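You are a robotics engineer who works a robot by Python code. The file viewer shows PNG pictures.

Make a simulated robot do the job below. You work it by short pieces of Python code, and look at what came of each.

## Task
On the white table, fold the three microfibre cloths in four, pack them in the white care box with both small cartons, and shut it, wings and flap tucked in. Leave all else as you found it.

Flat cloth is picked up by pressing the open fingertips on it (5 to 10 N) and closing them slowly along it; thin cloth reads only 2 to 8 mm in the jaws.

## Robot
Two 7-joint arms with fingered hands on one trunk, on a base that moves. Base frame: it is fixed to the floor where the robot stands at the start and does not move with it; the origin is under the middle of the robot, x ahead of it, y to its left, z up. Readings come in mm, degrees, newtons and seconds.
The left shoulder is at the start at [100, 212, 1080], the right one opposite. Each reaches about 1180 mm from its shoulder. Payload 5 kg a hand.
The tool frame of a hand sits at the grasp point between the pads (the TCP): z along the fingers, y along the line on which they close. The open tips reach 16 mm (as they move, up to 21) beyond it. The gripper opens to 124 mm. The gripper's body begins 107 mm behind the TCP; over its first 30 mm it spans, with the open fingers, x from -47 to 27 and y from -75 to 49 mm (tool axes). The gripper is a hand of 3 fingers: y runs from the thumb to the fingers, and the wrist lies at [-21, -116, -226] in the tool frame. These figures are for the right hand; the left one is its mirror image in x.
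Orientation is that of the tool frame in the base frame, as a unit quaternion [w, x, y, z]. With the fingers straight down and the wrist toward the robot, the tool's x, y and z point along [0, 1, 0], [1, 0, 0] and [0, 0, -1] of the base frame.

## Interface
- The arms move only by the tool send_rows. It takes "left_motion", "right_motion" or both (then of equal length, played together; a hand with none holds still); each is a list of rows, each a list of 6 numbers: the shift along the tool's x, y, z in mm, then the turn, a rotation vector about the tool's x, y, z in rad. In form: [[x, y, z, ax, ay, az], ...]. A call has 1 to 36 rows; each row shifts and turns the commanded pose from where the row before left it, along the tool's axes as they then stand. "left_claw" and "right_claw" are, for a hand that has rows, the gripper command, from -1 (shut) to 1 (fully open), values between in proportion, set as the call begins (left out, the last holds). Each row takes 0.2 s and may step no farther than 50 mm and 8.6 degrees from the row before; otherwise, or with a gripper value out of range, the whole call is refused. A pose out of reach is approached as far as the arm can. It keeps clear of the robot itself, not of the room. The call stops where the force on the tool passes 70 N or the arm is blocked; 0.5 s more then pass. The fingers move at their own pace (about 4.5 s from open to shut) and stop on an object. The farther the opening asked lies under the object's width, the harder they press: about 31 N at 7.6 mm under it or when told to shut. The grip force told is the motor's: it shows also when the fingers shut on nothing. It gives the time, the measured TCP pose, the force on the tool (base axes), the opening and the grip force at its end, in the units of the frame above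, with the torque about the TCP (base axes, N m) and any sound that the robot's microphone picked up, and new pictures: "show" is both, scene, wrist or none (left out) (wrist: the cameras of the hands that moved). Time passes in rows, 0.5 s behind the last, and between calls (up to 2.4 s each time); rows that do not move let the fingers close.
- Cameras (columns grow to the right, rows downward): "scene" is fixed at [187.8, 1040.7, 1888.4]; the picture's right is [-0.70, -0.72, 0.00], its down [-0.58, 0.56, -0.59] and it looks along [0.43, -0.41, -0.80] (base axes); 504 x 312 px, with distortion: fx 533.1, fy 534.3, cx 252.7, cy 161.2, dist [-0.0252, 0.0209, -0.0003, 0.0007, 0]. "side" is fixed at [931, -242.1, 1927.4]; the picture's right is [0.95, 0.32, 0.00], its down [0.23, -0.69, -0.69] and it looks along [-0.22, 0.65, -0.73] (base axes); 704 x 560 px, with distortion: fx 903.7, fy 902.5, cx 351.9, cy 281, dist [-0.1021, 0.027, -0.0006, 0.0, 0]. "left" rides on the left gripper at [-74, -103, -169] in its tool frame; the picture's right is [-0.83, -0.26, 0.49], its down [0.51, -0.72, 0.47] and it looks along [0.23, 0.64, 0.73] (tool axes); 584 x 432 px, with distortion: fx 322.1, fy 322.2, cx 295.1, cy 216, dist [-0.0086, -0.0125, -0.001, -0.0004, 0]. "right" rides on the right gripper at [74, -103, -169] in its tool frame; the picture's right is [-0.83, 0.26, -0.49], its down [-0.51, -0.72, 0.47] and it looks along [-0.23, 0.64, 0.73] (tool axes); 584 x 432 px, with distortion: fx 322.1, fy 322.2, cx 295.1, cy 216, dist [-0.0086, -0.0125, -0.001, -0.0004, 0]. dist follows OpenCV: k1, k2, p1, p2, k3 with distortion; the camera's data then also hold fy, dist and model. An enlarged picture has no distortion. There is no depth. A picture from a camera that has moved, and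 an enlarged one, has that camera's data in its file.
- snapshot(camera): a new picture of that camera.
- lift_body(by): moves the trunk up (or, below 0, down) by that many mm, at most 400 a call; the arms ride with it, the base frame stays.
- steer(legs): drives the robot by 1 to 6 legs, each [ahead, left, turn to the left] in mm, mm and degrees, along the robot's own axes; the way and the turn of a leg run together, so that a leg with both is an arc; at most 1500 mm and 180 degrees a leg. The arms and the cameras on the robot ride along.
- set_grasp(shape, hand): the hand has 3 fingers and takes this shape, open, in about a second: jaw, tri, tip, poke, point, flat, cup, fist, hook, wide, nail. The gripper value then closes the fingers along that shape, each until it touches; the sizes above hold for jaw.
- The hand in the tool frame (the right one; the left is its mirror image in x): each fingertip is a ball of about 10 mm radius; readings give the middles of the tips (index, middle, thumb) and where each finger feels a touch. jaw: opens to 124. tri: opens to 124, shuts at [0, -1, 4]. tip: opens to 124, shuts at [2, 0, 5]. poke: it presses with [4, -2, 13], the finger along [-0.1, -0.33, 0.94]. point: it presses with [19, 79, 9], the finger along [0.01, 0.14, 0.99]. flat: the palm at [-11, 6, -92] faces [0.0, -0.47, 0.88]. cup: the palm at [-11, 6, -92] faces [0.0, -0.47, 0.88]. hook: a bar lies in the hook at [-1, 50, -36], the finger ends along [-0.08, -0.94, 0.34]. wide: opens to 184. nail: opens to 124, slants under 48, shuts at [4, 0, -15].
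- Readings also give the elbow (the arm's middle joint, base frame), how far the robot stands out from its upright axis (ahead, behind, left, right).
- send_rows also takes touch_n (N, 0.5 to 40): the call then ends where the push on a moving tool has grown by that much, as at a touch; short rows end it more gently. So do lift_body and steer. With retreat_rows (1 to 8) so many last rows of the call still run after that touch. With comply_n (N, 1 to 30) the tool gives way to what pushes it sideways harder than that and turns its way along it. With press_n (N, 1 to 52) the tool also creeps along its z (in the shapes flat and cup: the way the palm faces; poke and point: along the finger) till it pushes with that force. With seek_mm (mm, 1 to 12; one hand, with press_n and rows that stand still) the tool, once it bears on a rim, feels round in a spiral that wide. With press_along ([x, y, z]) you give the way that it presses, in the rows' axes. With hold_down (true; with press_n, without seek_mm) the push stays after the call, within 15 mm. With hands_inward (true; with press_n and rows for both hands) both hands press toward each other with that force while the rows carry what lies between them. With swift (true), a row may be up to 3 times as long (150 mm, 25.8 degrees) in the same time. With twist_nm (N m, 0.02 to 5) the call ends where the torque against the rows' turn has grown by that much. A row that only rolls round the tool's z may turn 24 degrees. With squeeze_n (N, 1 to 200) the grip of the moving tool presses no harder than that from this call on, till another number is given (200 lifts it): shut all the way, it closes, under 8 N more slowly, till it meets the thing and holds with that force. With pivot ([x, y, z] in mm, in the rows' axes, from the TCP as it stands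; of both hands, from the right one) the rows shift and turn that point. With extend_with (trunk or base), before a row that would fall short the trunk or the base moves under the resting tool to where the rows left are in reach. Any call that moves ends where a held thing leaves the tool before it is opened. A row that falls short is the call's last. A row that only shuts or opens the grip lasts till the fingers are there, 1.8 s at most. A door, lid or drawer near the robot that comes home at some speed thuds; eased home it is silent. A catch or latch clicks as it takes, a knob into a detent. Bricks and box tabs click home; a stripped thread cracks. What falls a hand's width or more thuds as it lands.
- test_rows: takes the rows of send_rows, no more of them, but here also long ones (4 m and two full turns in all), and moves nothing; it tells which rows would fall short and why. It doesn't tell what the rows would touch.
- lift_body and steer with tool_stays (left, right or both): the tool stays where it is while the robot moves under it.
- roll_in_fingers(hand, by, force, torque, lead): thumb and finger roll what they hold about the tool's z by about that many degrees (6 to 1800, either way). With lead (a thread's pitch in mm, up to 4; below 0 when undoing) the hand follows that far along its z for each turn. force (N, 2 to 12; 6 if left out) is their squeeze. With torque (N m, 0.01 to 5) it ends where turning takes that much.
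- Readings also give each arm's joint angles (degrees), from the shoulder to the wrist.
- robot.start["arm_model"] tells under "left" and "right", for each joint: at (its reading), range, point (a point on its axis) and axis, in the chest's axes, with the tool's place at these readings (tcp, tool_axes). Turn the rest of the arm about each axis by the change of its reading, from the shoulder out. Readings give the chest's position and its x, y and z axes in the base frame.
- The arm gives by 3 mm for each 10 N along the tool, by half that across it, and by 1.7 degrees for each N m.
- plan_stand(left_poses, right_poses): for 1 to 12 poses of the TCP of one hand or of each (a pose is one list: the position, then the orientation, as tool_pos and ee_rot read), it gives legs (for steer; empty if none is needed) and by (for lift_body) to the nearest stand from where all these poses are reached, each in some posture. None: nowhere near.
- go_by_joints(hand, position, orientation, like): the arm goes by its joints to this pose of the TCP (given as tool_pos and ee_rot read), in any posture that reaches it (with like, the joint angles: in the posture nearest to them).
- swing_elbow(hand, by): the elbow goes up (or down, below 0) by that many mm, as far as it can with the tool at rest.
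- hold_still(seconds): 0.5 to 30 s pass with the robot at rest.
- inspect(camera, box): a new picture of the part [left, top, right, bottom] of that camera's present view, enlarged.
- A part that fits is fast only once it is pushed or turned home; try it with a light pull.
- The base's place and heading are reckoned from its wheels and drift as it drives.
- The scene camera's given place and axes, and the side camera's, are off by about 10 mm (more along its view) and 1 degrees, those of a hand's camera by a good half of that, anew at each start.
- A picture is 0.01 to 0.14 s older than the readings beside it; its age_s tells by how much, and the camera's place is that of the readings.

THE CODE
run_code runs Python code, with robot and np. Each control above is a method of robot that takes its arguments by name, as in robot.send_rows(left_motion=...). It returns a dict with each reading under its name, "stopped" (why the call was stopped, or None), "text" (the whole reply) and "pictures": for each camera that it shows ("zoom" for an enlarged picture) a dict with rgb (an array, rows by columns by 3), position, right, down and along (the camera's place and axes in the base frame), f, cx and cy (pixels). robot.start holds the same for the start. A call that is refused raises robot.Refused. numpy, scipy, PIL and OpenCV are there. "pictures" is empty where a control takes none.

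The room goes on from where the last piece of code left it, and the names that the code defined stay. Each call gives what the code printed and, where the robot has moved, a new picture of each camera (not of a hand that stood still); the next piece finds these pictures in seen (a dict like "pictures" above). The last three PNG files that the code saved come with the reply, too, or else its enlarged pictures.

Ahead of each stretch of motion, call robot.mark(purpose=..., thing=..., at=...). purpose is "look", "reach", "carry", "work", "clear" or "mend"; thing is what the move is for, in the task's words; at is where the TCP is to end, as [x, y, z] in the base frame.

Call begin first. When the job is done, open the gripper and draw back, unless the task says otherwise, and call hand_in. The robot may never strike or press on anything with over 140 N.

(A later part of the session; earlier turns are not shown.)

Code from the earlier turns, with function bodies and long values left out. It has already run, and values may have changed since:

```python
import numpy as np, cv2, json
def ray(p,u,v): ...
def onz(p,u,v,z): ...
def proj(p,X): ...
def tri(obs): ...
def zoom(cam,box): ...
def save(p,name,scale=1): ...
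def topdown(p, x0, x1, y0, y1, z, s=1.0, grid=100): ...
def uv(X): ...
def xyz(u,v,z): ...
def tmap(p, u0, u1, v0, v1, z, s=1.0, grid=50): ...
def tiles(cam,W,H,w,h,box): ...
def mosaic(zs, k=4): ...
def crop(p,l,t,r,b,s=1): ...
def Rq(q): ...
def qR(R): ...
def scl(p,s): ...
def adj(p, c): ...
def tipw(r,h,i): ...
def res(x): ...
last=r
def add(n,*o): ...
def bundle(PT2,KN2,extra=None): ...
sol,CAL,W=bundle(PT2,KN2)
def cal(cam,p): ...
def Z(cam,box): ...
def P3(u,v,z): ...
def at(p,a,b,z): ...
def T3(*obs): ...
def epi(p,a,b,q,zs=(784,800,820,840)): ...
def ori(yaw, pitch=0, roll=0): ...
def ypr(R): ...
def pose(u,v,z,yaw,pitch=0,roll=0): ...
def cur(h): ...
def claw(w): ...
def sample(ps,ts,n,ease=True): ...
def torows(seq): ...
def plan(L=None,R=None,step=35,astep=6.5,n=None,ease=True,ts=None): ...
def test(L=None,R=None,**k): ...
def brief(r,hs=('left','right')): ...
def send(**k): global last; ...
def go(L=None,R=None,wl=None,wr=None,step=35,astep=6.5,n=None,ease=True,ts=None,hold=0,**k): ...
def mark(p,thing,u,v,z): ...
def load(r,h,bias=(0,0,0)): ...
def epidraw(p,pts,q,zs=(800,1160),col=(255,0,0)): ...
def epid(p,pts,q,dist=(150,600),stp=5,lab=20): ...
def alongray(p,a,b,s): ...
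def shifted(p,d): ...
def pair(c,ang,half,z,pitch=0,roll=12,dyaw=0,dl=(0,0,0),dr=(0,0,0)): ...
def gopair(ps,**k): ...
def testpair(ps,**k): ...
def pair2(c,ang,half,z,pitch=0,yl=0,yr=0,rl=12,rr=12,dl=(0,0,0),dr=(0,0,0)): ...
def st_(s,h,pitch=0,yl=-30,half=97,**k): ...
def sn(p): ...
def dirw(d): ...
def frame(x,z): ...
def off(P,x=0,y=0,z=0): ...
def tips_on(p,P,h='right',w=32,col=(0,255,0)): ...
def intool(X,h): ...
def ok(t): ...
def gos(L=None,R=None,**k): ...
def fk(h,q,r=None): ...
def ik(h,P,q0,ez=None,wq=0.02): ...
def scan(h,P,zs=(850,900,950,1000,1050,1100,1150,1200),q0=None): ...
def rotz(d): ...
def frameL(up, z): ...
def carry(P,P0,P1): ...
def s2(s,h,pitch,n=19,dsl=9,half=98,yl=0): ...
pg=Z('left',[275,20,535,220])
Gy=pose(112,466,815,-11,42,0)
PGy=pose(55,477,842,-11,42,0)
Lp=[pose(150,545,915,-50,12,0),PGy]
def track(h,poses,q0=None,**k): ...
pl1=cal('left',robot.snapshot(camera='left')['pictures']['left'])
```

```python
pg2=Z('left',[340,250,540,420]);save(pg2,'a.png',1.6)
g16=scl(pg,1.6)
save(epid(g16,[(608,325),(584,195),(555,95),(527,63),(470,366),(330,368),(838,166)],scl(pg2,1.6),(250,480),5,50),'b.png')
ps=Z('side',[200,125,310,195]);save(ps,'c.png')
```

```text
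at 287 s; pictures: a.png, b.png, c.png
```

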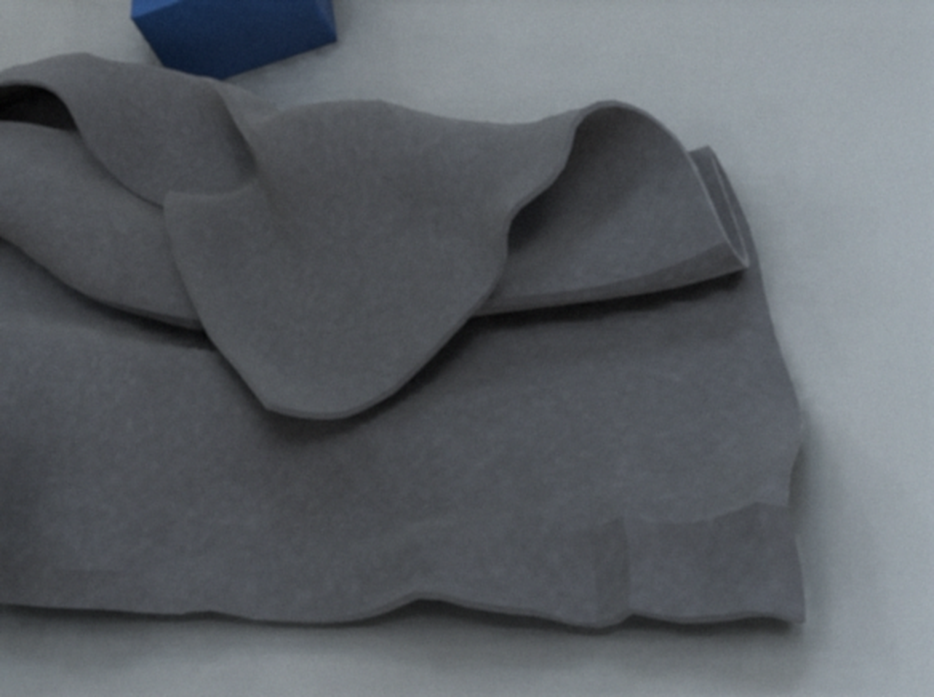

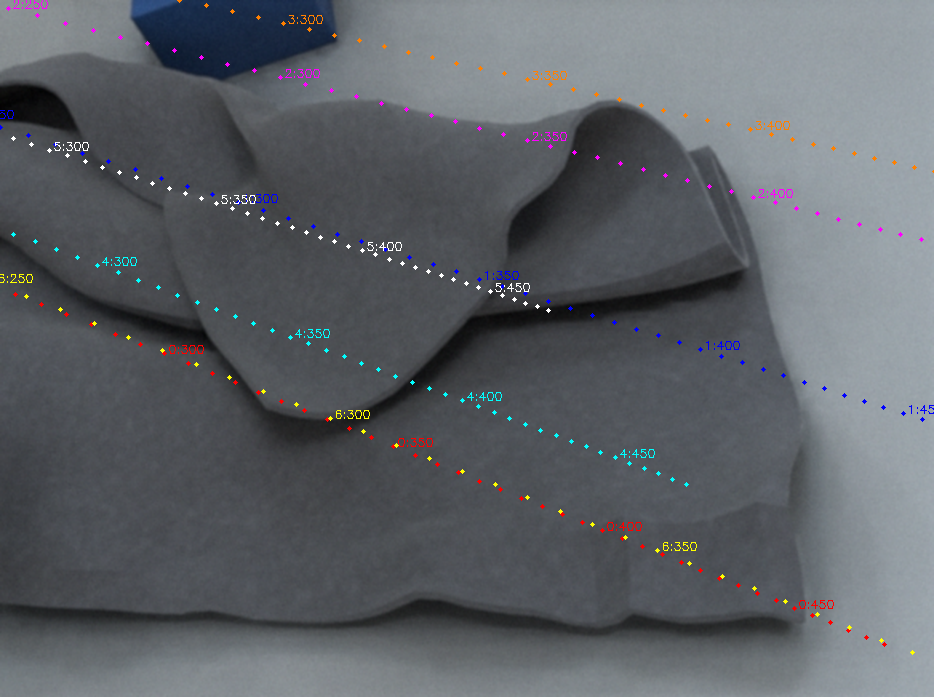

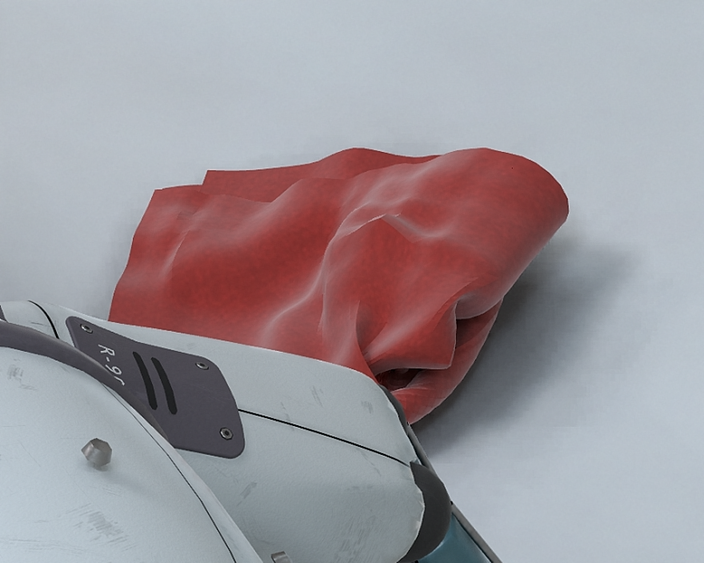

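```python
h16=scl(pg2,1.6)
print('Y2',T3((g16,608,325),(h16,267,408)))
print('Y1',T3((g16,838,166),(h16,803,622)))
print('A far',T3((g16,584,195),(h16,497,285)))
print('A far2',T3((g16,555,95),(h16,570,150)))
print('B',T3((g16,470,366),(h16,195,305)))
save(epid(h16,[(267,408),(345,415),(400,385),(470,315)],g16,(150,300),5,20),'a.png')
track('left',[PGy,pose(75,473,816,-11,42,0),Gy],step=20,astep=5)
```

```text
Y2 (array([ 94.9, 490.7, 805.2]), [1.0, 1.0])
Y1 (array([ 23.3, 470.7, 783.3]), [0.8, 0.8])
A far (array([ 80. , 447.8, 795.4]), [0.0, 0.0])
A far2 (array([ 75.9, 422.8, 806.1]), [0.1, 0.1])
B (array([127. , 479.8, 800.6]), [0.3, 0.3])
[105. 513. 894.] [94, 104, -92, 126, 164, -17, -94] 0.0 [-452.  700. 1236.]
[ 93. 507. 890.] [104, 106, -103, 128, 164, -15, -96] 0.0 [-474.  692. 1222.]
[ 77. 498. 883.] [116, 110, -116, 131, 164, -11, -99] 0.0 [-507.  678. 1196.]
[ 66. 489. 874.] [126, 114, -127, 133, 164, -8, -102] 0.0 [-537.  659. 1163.]
[ 59. 483. 864.] [135, 119, -136, 135, 163, -6, -105] 0.0 [-563.  636. 1125.]
[ 56. 478. 853.] [142, 124, -144, 136, 162, -4, -108] 0.0 [-584.  609. 1084.]
[ 55. 477. 841.] [144, 128, -147, 136, 164, -3, -112] 8.8 [-600.  586. 1060.]
[ 65. 475. 823.] [144, 126, -147, 135, 164, -2, -111] 24.6 [-589.  599. 1068.]
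[ 80. 472. 816.] [144, 122, -147, 134, 164, -1, -109] 35.9 [-572.  617. 1077.]
[ 96. 469. 815.] [128, 102, -147, 132, 97, 28, -38] 0.0 [-455.  698. 1161.]
[108. 467. 815.] [128, 100, -147, 132, 100, 30, -39] 0.0 [-436.  705. 1164.]
[112. 466. 815.] [128, 99, -147, 131, 101, 30, -40] 0.0 [-430.  707. 1165.]
at 287 s; pictures: a.png
```

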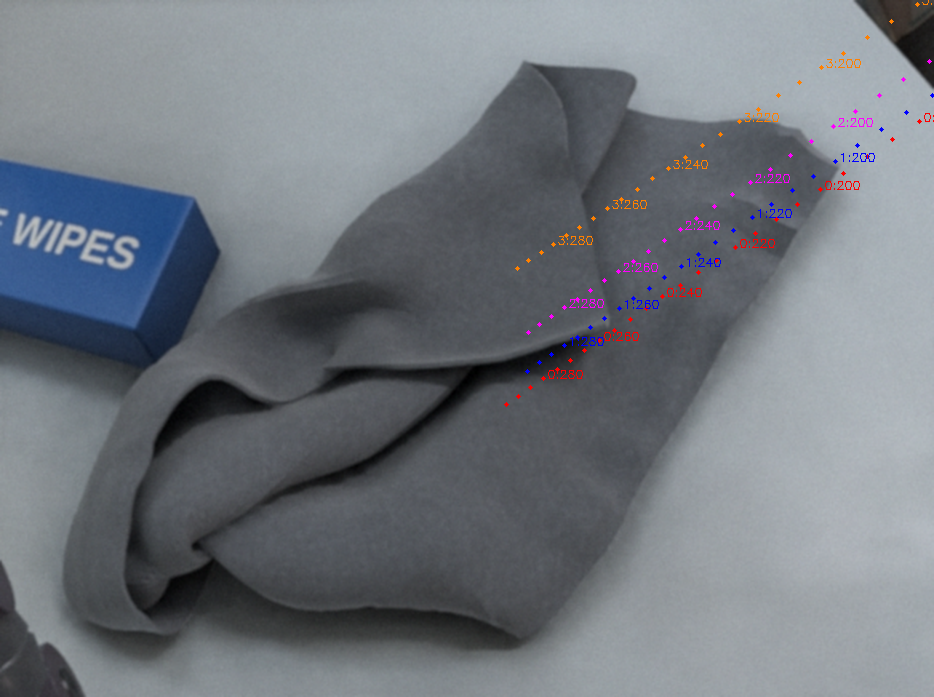

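```python
for a,b,s in [(267,408,262),(345,415,265),(400,385,266),(470,315,267)]: print(alongray(h16,a,b,s))
print('lower layer edge',T3((g16,528,638),(h16,-60,600)))
print(at(h16,330,622,782),at(h16,420,600,790))
```

```text
[ 98.8 490.3 800.1]
[ 91.2 481.8 792.5]
[ 86.8 471.5 791.4]
[ 82.2 454.4 793.5]
lower layer edge (array([145. , 552.7, 786.6]), [2.4, 2.4])
[ 78.8 510.7 782. ] [ 63.5 500.7 790. ]
at 287 s; pictures: none, as the robot has not moved
```

```python
hd=-42;Hd=np.array([np.cos(np.radians(hd)),np.sin(np.radians(hd))]);Hl=np.array([-Hd[1],Hd[0]])
tip=np.array([95.5,490.7])
def yp(a,z,l=-6,pit=35): c=tip+a*Hd+l*Hl;return pose(c[0],c[1],z,hd,pit,0)
Lp=[yp(-2,845),yp(3,814)]
track('left',Lp+[yp(30,812)],step=20,astep=5)
r=gos(L=Lp,step=14,astep=4,hold=1)
pl=Z('left',[220,190,460,400]);save(pl,'a.png',1.5)
```

```text
[106. 511. 891.] [95, 103, -93, 125, 164, -19, -95] 0.0 [-448.  702. 1232.]
[ 99. 501. 879.] [109, 103, -107, 124, 164, -21, -98] 0.0 [-456.  700. 1207.]
[ 93. 492. 863.] [123, 104, -123, 123, 164, -25, -102] 0.0 [-462.  697. 1178.]
[ 90. 488. 846.] [137, 105, -137, 120, 164, -30, -105] 0.0 [-463.  694. 1150.]
[ 91. 486. 823.] [144, 105, -145, 119, 164, -30, -108] 0.0 [-457.  694. 1135.]
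[ 96. 482. 813.] [145, 104, -147, 119, 164, -28, -108] 5.5 [-452.  696. 1136.]
[108. 471. 812.] [145, 102, -147, 120, 164, -26, -107] 12.8 [-438.  702. 1142.]
[114. 466. 812.] [145, 101, -147, 120, 164, -25, -106] 15.7 [-432.  704. 1145.]
9 rows: left hand would fall short: row 9 (row 9: joint 3, 5 at its end (1 is at the shoulder); short by 4.0 mm and 0.0 degrees; another posture of the arm reaches the last pose; with extend_with the robot looks for a place from which the rows are in reach)
left fingertips at the last pose, as now bent (base frame): [[253.0, 761.0, 824.0], [260.0, 783.0, 823.0], [216.0, 782.0, 797.0]]
NOT MOVED
at 287 s; pictures: scene, side, a.png
```

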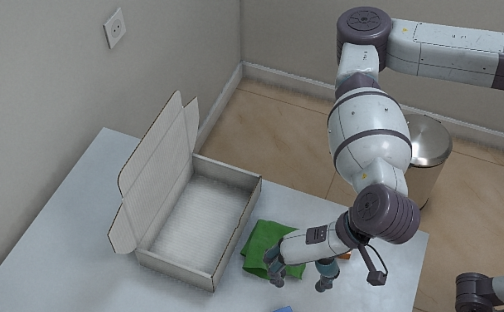

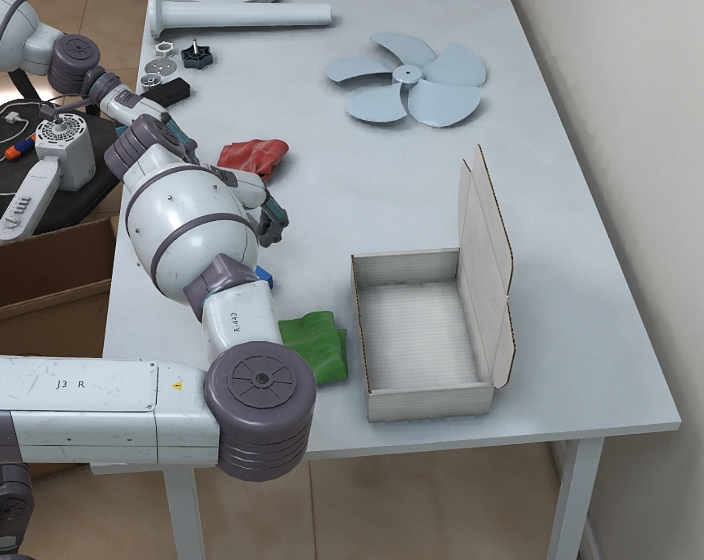

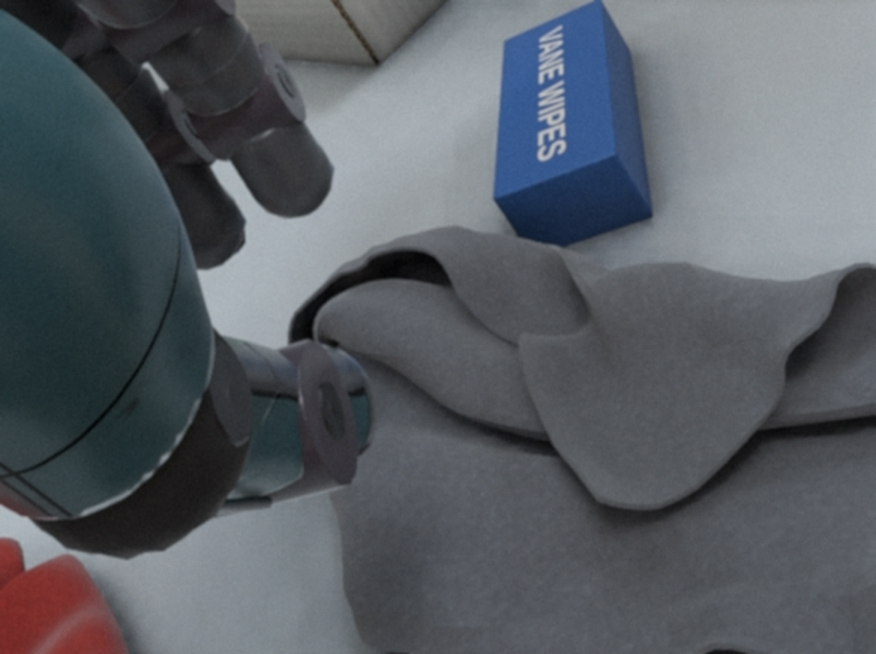

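```python
for hd in (-50,-58):
    Hd=np.array([np.cos(np.radians(hd)),np.sin(np.radians(hd))]);Hl=np.array([-Hd[1],Hd[0]])
    print(hd);track('left',[yp(-2,845),yp(3,814),yp(30,812)],step=30,astep=8)
    t=test(L=[yp(-2,845),yp(3,814),yp(30,812)],step=14,astep=4)
```

```text
-50
[104. 509. 889.] [98, 103, -96, 124, 164, -21, -95] 0.0 [-448.  702. 1227.]
[ 95. 497. 871.] [115, 102, -114, 122, 164, -28, -101] 0.0 [-449.  702. 1194.]
[ 90. 489. 850.] [134, 101, -134, 117, 164, -37, -106] 0.0 [-440.  704. 1162.]
[ 91. 486. 820.] [146, 101, -147, 115, 164, -38, -109] 3.2 [-430.  705. 1145.]
[101. 474. 812.] [145, 99, -147, 116, 164, -35, -109] 12.8 [-419.  709. 1152.]
[110. 464. 812.] [145, 98, -147, 117, 164, -32, -108] 17.6 [-410.  712. 1156.]
12 rows: left hand would fall short: row 8, 9, 10, 12 (row 8: joint 3, 5 at its end (1 is at the shoulder); short by 5.0 mm and 0.0 degrees; another posture of the arm reaches the last pose; with extend_with the robot looks for a place from which the rows are in reach)
left fingertips at the last pose, as now bent (base frame): [[274.0, 746.0, 822.0], [284.0, 767.0, 821.0], [240.0, 772.0, 795.0]]
-58
[106. 511. 893.] [94, 103, -92, 124, 164, -21, -95] 0.0 [-445.  703. 1233.]
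[ 98. 503. 884.] [105, 102, -103, 122, 164, -28, -99] 0.0 [-443.  704. 1211.]
[ 92. 495. 868.] [119, 100, -117, 118, 164, -37, -103] 0.0 [-431.  708. 1188.]
[ 90. 490. 849.] [138, 98, -137, 113, 164, -45, -107] 0.0 [-412.  712. 1165.]
[ 91. 487. 819.] [146, 97, -147, 112, 164, -45, -110] 9.3 [-402.  714. 1160.]
[100. 473. 812.] [145, 95, -147, 114, 164, -42, -110] 17.1 [-392.  717. 1165.]
[106. 462. 812.] [145, 94, -147, 115, 164, -40, -110] 20.7 [-385.  719. 1168.]
14 rows: left hand would fall short: row 10, 12 (row 10: joint 3, 5 at its end (1 is at the shoulder); short by 16.0 mm and 0.0 degrees; another posture of the arm reaches the last pose; with extend_with the robot looks for a place from which the rows are in reach)
left fingertips at the last pose, as now bent (base frame): [[269.0, 741.0, 822.0], [281.0, 760.0, 821.0], [239.0, 771.0, 795.0]]
at 287 s; pictures: scene, side
```

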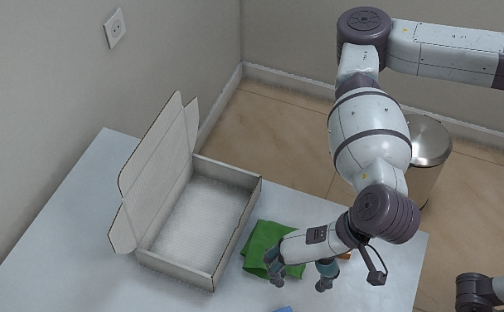

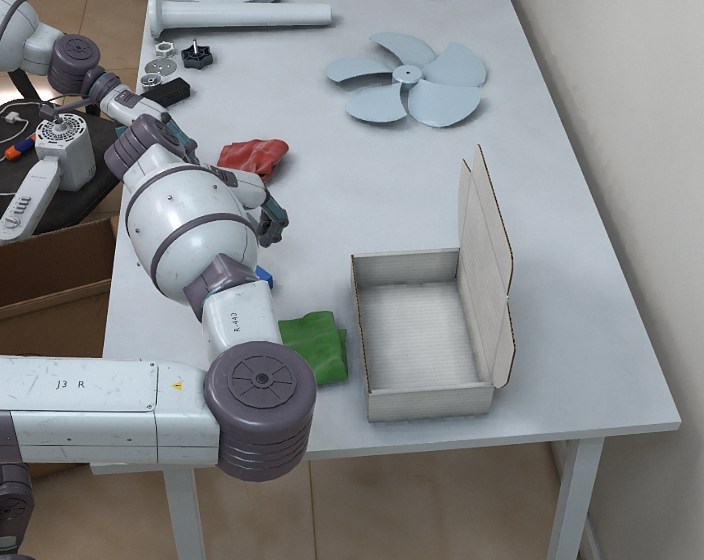

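```python
q0=np.array(last['left_joint angles'],float)
def chain(h,poses,q0,**k):
    rows,seqs=plan(**({'L':poses} if h=='left' else {'R':poses}),**k);q=q0.copy();em=0
    for P in seqs[h][1:]:
        q,e,el=ik(h,P,q);em=max(em,e)
    return q,em,el
for hd in (-30,-42,-55):
  for pit in (22,28,35):
    for ro in (-12,0,12):
        q,em,el=chain('left',[pose(92,487,830,hd,pit,ro),pose(112,467,812,hd,pit,ro)],q0,step=40,astep=8,ease=False)
        print(hd,pit,ro,np.round(q).astype(int).tolist(),round(em,1),el.round(0))
```

```text
-30 22 -12 [84, 94, -89, 121, 159, -17, -84] 0.0 [-380.  721. 1203.]
-30 22 0 [77, 96, -84, 128, 158, -3, -91] 0.0 [-391.  719. 1216.]
-30 22 12 [89, 97, -99, 134, 159, 12, -102] 0.0 [-401.  716. 1209.]
-30 28 -12 [138, 97, -142, 120, 164, -21, -93] 0.0 [-408.  713. 1164.]
-30 28 0 [132, 100, -137, 127, 164, -7, -102] 0.0 [-430.  707. 1165.]
-30 28 12 [137, 103, -144, 132, 154, 7, -102] 0.0 [-449.  699. 1151.]
-30 35 -12 [145, 102, -147, 120, 164, -24, -96] 20.6 [-441.  701. 1141.]
-30 35 0 [144, 106, -147, 126, 164, -12, -105] 14.8 [-466.  690. 1131.]
-30 35 12 [135, 102, -146, 130, 89, 12, -38] 0.1 [-450.  699. 1153.]
-42 22 -12 [85, 91, -87, 116, 154, -31, -84] 0.0 [-359.  724. 1189.]
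-42 22 0 [84, 94, -88, 123, 152, -17, -90] 0.0 [-381.  721. 1204.]
-42 22 12 [88, 96, -95, 129, 158, -3, -105] 0.0 [-398.  717. 1210.]
-42 28 -12 [144, 92, -147, 114, 164, -33, -96] 1.6 [-370.  722. 1175.]
-42 28 0 [127, 96, -131, 121, 164, -21, -104] 0.0 [-401.  716. 1177.]
-42 28 12 [134, 100, -139, 127, 164, -8, -114] 0.0 [-434.  705. 1161.]
-42 35 -12 [145, 97, -147, 116, 164, -35, -98] 26.4 [-402.  714. 1160.]
-42 35 0 [145, 101, -147, 120, 164, -25, -107] 14.9 [-434.  704. 1145.]
-42 35 12 [144, 106, -147, 126, 164, -14, -116] 15.5 [-468.  689. 1129.]
-55 22 -12 [86, 87, -85, 110, 151, -45, -86] 0.0 [-329.  727. 1171.]
-55 22 0 [86, 91, -87, 117, 150, -32, -93] 0.0 [-359.  724. 1190.]
-55 22 12 [89, 95, -93, 123, 155, -19, -106] 0.0 [-384.  720. 1203.]
-55 28 -12 [88, 87, -90, 108, 161, -46, -97] 0.0 [-329.  727. 1170.]
-55 28 0 [100, 91, -104, 115, 164, -34, -107] 0.0 [-361.  724. 1187.]
-55 28 12 [129, 96, -133, 121, 164, -23, -117] 0.0 [-403.  715. 1175.]
-55 35 -12 [145, 90, -147, 111, 164, -46, -101] 35.9 [-355.  725. 1183.]
-55 35 0 [145, 95, -147, 115, 164, -37, -109] 21.1 [-392.  717. 1165.]
-55 35 12 [145, 101, -147, 120, 164, -28, -118] 15.9 [-432.  704. 1145.]
at 287 s; pictures: none, as the robot has not moved
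```

```python
hd=-42;Hd=np.array([np.cos(np.radians(hd)),np.sin(np.radians(hd))]);Hl=np.array([-Hd[1],Hd[0]])
def yp(a,z,l=-6,pit=25): c=tip+a*Hd+l*Hl;return pose(c[0],c[1],z,hd,pit,0)
Lp=[yp(0,845),yp(6,810)]
t=test(L=Lp+[yp(30,809),yp(32,900)],step=14,astep=4)
if ok(t): r=go(L=Lp,step=14,astep=4,hold=1)
pl=Z('left',[220,190,460,400]);save(pl,'a.png',1.5)
```

```text
20 rows: every row is in reach
left fingertips at the last pose, as now bent (base frame): [[283.0, 751.0, 906.0], [289.0, 773.0, 905.0], [241.0, 773.0, 886.0]]
t 288.7 stopped None
left uvz [ 96.4 483.3 809.6] ypr [-42.1  24.7   0.2] F [-0.2, -1.0, -0.4] w 30.2 g 0.2 elb [-405.  715. 1200.] q [101, 97, -106, 121, 162, -21, -102]
  > left joints allow a turn about the tool's z of: [160.0, -50.0]
at 289 s; pictures: scene, left, side, a.png
```

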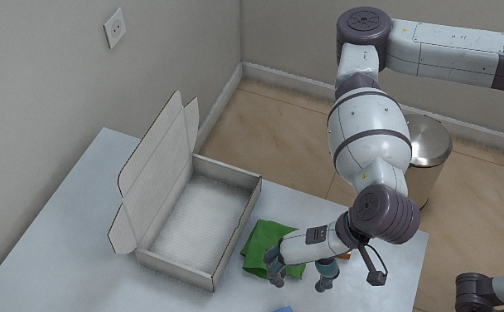

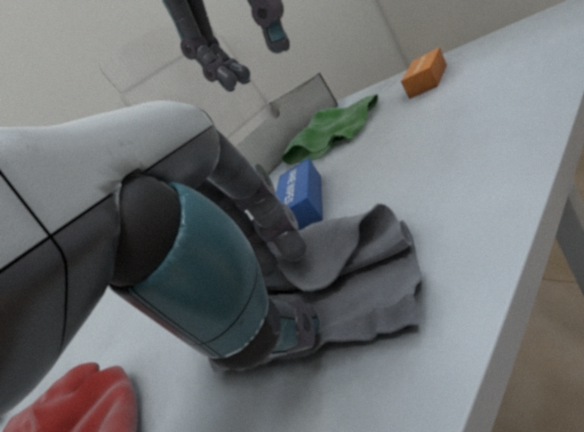

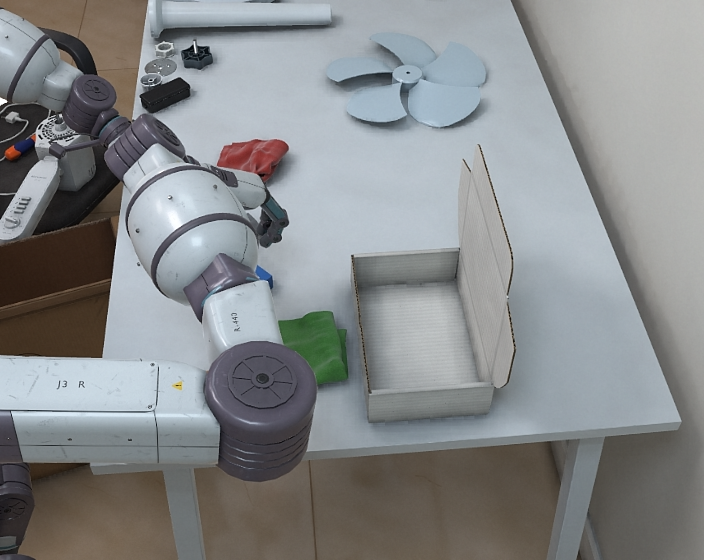

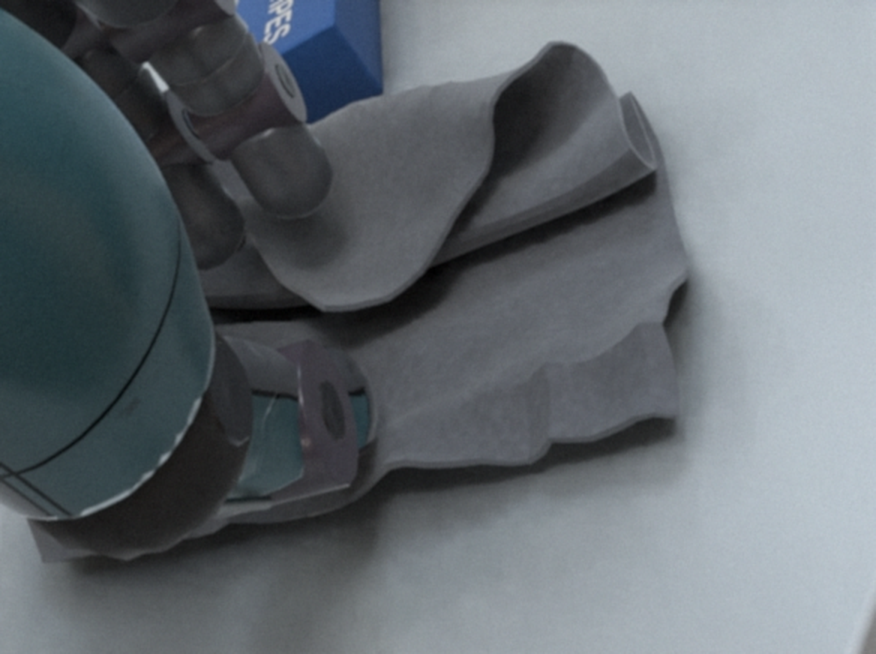

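```python
l15=scl(pl,1.5)
X,e=T3((g16,608,325),(h16,267,408),(l15,322,309));print(X,e,intool(X,'left'))
X,e=T3((h16,345,415),(l15,385,303));print(X,e,intool(X,'left'))
X,e=T3((h16,470,315),(l15,432,262));print(X,e,intool(X,'left'))
X,e=T3((h16,215,345),(l15,278,283));print(X,e,intool(X,'left'))
X,e=T3((h16,803,622),(l15,678,415));print('Y1',X,e)
print([uv(tipw(last,'left',i)) for i in range(3)])
```

```text
[ 94.1 486.4 801.7] [1.5, 5.3, 6.4] [ 0.7 -6.8  5.5]
[ 86.  477.7 795.9] [5.8, 5.8] [-11.2  -9.3  10.8]
[ 85.  455.2 790.4] [2.2, 2.2] [-28.6   1.4  21.7]
[117.3 480.2 798.1] [4.5, 4.5] [11.6 11.2 17.9]
Y1 [ 22.5 472.  784.6] [0.0, 0.0]
[array([108.9, 461.5, 815.8]), array([123.1, 478.3, 815.6]), array([ 80.6, 497.8, 796.5])]
at 289 s; pictures: none, as the robot has not moved
```

```python
r=gos(L=[yp(10,807,-7),yp(28,807.5,-8)],step=7,hold=1)
pl=Z('left',[220,190,460,400]);save(pl,'a.png',1.5)
```

```text
5 rows: every row is in reach
left fingertips at the last pose, as now bent (base frame): [[278.0, 750.0, 814.0], [284.0, 772.0, 813.0], [236.0, 772.0, 794.0]]
t 290.0 stopped None
left uvz [110.4 465.1 807.2] ypr [-42.   25.1   0. ] F [0.0, -0.9, -0.1] w 30.2 g 0.1 elb [-388.  720. 1194.] q [101, 94, -106, 122, 163, -18, -102]
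  > left joints allow a turn about the tool's z of: [170.0, -40.0]
at 290 s; pictures: scene, left, side, a.png
```

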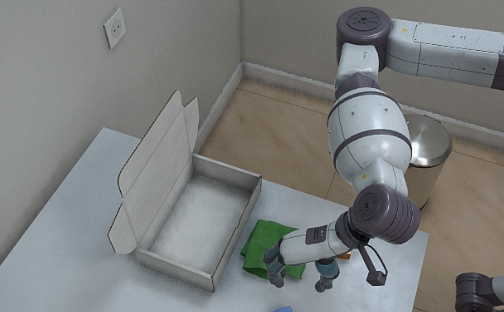

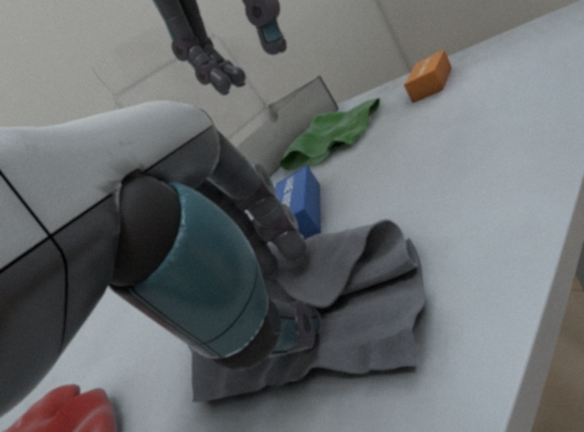

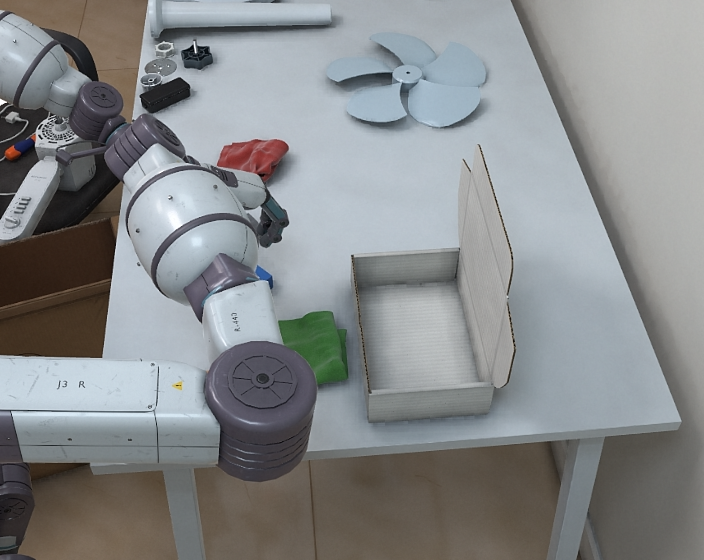

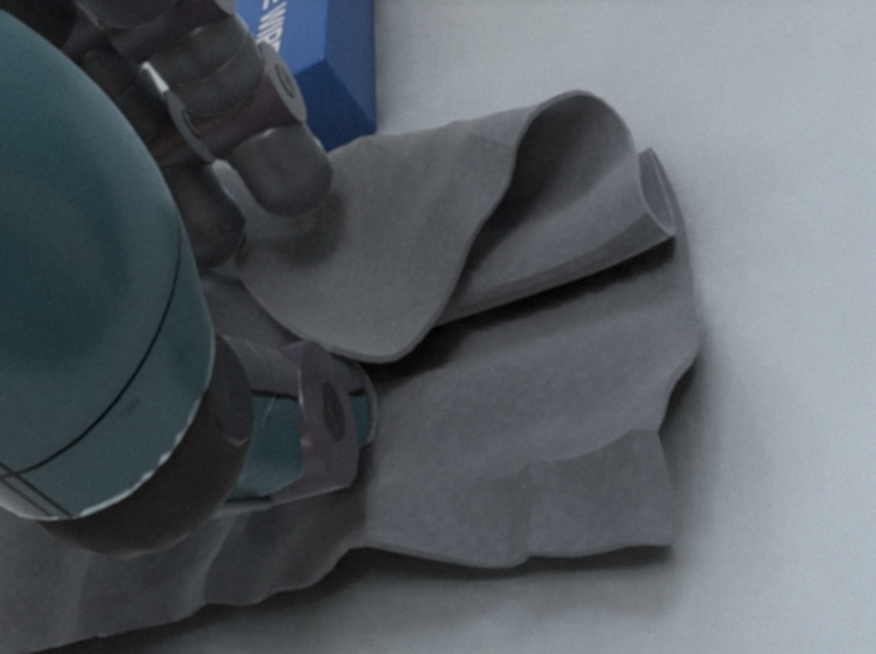

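```python
mark('work','grey cloth',110,465,807)
r=send(left_motion=[[0]*6]*6,left_claw=-1)
pl=Z('left',[220,190,460,400]);save(pl,'a.png',1.5)
```

```text
t 293.1 stopped None
left uvz [110.4 465.1 807.3] ypr [-42.   25.1   0.1] F [-0.2, -0.9, 0.0] w 0.0 g 31.1 elb [-388.  720. 1194.] q [101, 94, -107, 122, 163, -18, -102]
  > left_mean force: [-0.31, -0.9, -0.03]
  > right_mean force: [0.3, -0.22, 0.13]
  > left joints allow a turn about the tool's z of: [170.0, -40.0]
at 293 s; pictures: scene, left, side, a.png
```

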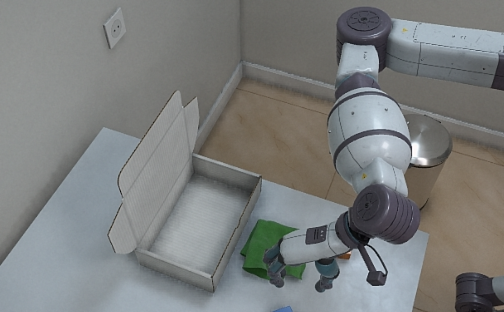

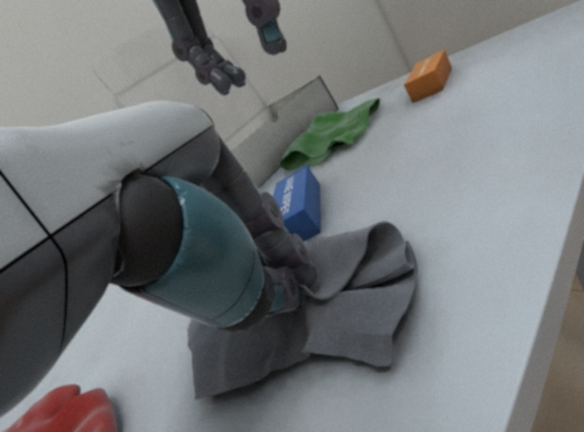

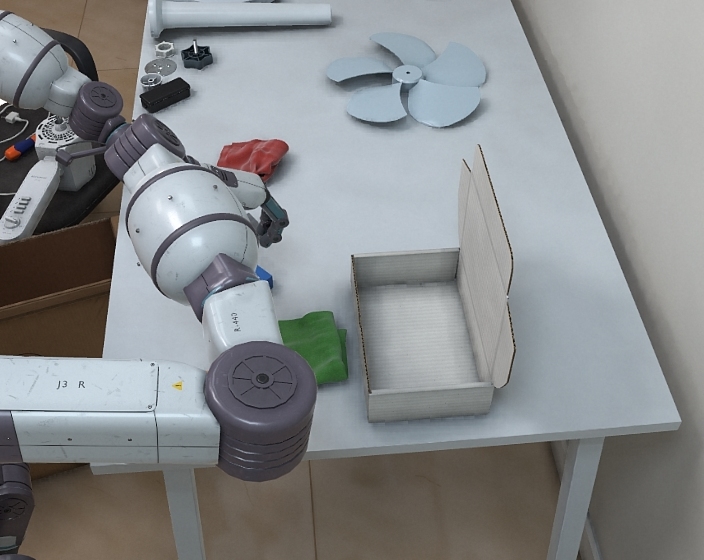

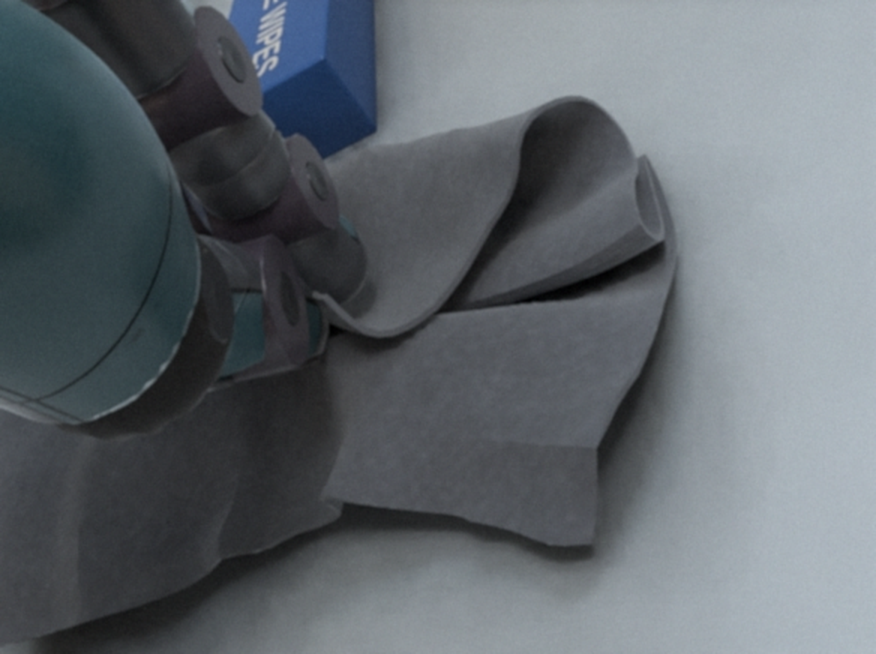

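```python
mark('carry','grey cloth',345,520,1130)
r=gos(L=[pose(114,466,868,-40,22,0)],step=12)
pl=Z('left',[220,210,460,432]);save(pl,'a.png',1.5)
```

```text
7 rows: every row is in reach
left fingertips at the last pose, as now bent (base frame): [[260.0, 758.0, 864.0], [268.0, 782.0, 864.0], [257.0, 772.0, 864.0]]
t 294.8 stopped None
left uvz [114.1 467.2 868.1] ypr [-40.   22.2  -0.1] F [0.1, -1.0, -0.2] w 0.0 g 30.8 elb [-410.  714. 1214.] q [96, 98, -93, 127, 138, -19, -71]
  > left joints allow a turn about the tool's z of: [170.0, -10.0]
at 295 s; pictures: scene, left, side, a.png
```

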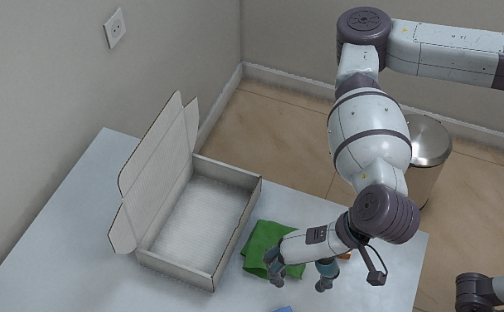

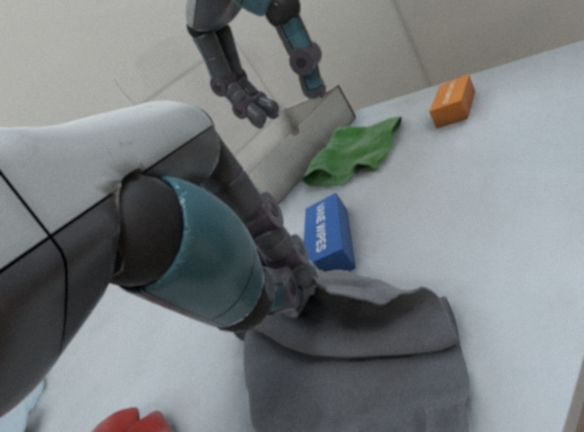

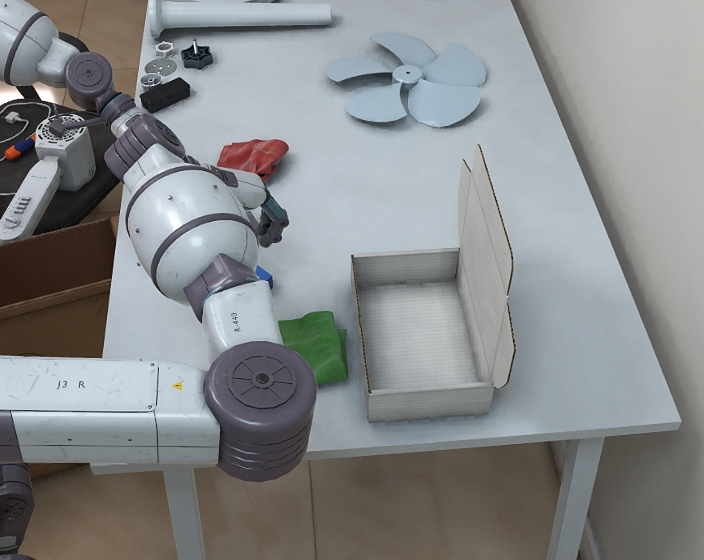

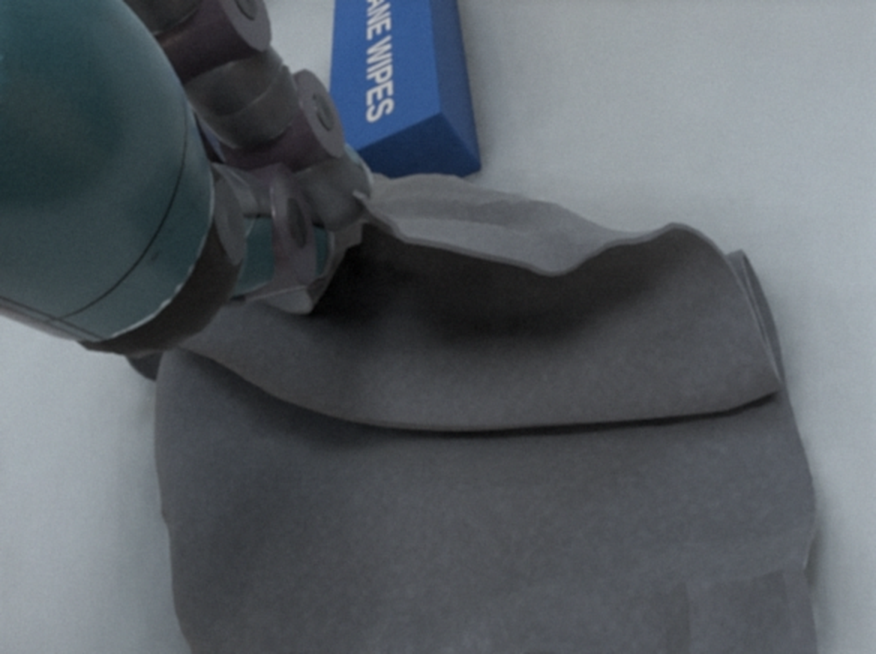

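```python
pl2=Z('left',[270,245,370,335]);save(pl2,'a.png',1.5)
pr=cal('right',robot.snapshot(camera='right')['pictures']['right']);save(pr,'b.png',1.5)
pl3=Z('left',[220,210,460,432]);save(pl3,'c.png',1.5)
```

```text
at 295 s; pictures: a.png, b.png, c.png
```

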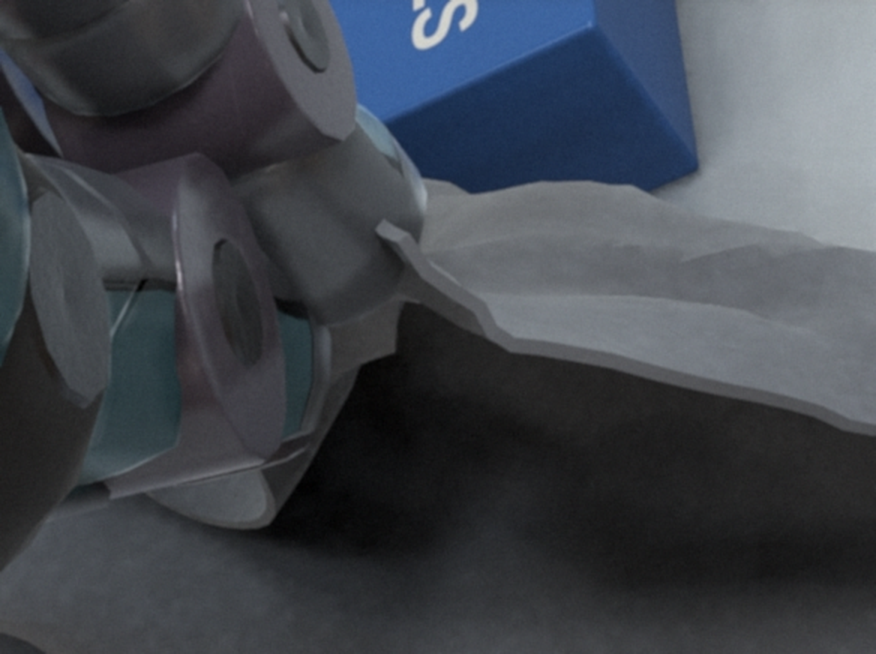

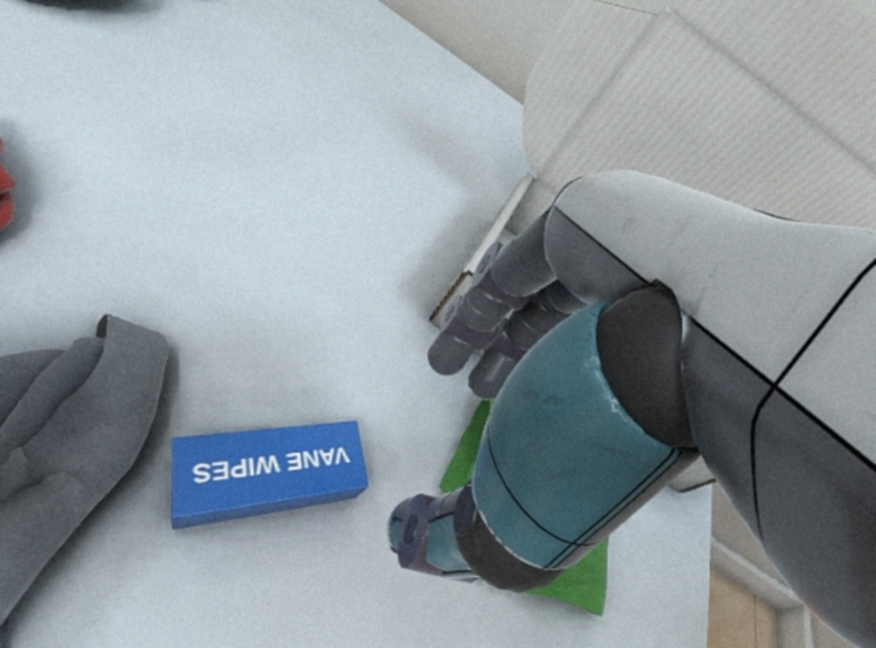

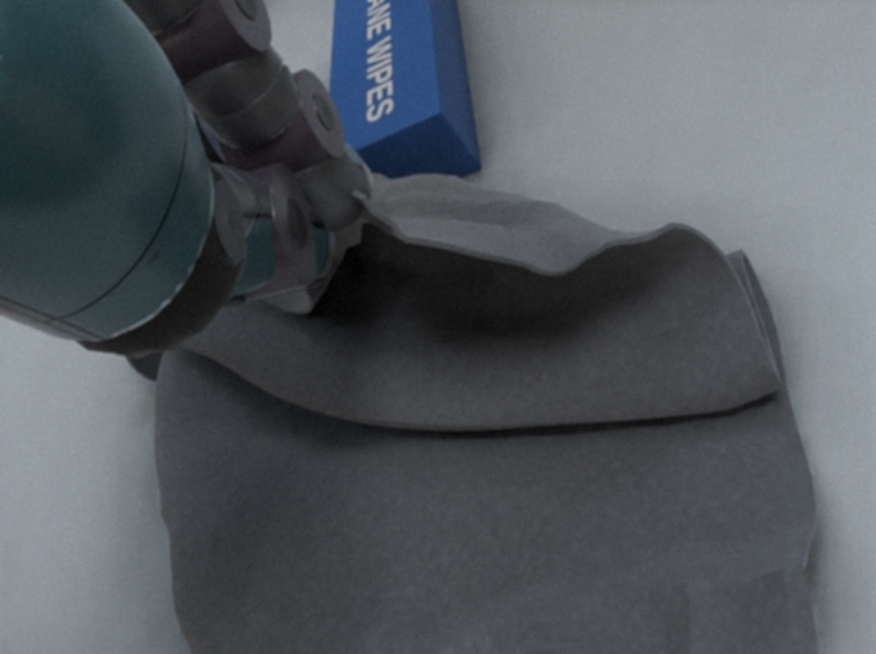

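```python
l2=scl(pl2,1.5);l3=scl(pl3,1.5)
print(last['left_fingertips'])
for nm,(a,b) in {'tip':(385,228),'B1':(412,292),'B2':(398,352),'B3':(355,372),'B4':(270,525),'A1':(490,325),'A2':(515,348),'A3':(870,430)}.items():
    print(nm,[(s,intool(alongray(l2,a,b,s),'left').round(0).tolist(),int(alongray(l2,a,b,s)[2])) for s in (200,210,220,235,250)])
X,e=T3((l3,745,252),(l15,645,157));print(X,e)
```

```text
[[-8.8, 2.3, 5.2], [16.2, 1.9, 4.8], [4.1, -5.2, 2.5]]
tip [(200, [-16.0, -3.0, 1.0], 865), (210, [-14.0, 2.0, 10.0], 859), (220, [-11.0, 7.0, 18.0], 854), (235, [-7.0, 14.0, 30.0], 845), (250, [-3.0, 21.0, 43.0], 836)]
B1 [(200, [-16.0, -8.0, 4.0], 861), (210, [-13.0, -3.0, 12.0], 855), (220, [-10.0, 1.0, 21.0], 849), (235, [-6.0, 8.0, 34.0], 840), (250, [-2.0, 15.0, 46.0], 831)]
B2 [(200, [-12.0, -12.0, 5.0], 859), (210, [-10.0, -7.0, 13.0], 852), (220, [-7.0, -3.0, 22.0], 846), (235, [-2.0, 4.0, 34.0], 837), (250, [2.0, 10.0, 47.0], 828)]
B3 [(200, [-9.0, -12.0, 4.0], 860), (210, [-6.0, -8.0, 12.0], 853), (220, [-2.0, -3.0, 21.0], 847), (235, [2.0, 3.0, 33.0], 838), (250, [7.0, 10.0, 46.0], 829)]
B4 [(200, [2.0, -21.0, 4.0], 857), (210, [6.0, -17.0, 12.0], 850), (220, [10.0, -13.0, 20.0], 844), (235, [15.0, -7.0, 33.0], 834), (250, [21.0, -1.0, 46.0], 825)]
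A1 [(200, [-20.0, -12.0, 8.0], 856), (210, [-17.0, -8.0, 16.0], 850), (220, [-15.0, -3.0, 25.0], 843), (235, [-11.0, 3.0, 38.0], 834), (250, [-7.0, 10.0, 50.0], 824)]
A2 [(200, [-21.0, -14.0, 9.0], 854), (210, [-18.0, -10.0, 18.0], 848), (220, [-16.0, -6.0, 26.0], 841), (235, [-12.0, 1.0, 39.0], 831), (250, [-8.0, 7.0, 52.0], 822)]
A3 [(200, [-43.0, -30.0, 20.0], 838), (210, [-41.0, -26.0, 29.0], 831), (220, [-40.0, -22.0, 39.0], 823), (235, [-38.0, -17.0, 52.0], 813), (250, [-36.0, -12.0, 66.0], 802)]
[101.  374.1 736.2] [1.2, 1.2]
at 295 s; pictures: none, as the robot has not moved
```

```python
mark('mend','grey cloth',108,460,848)
r=send(left_motion=[[0,-1,2,0,0,0],[-1,-1.5,4,0,0,0],[-2,-1.5,5,0,0,0],[-3,-1,5,0,0,0],[-3,-1,4,0,0,0],[0]*6],left_claw=claw(28))
pl=Z('left',[220,210,460,432]);save(pl,'a.png',1.5)
```

```text
t 296.2 stopped None
left uvz [110.  458.3 847.9] ypr [-40.   22.3  -0.1] F [-0.3, -0.7, -0.1] w 29.3 g 0.1 elb [-403.  715. 1209.] q [95, 97, -95, 127, 140, -17, -75]
  > left joints allow a turn about the tool's z of: [180.0, -10.0]
at 296 s; pictures: scene, left, side, a.png
```

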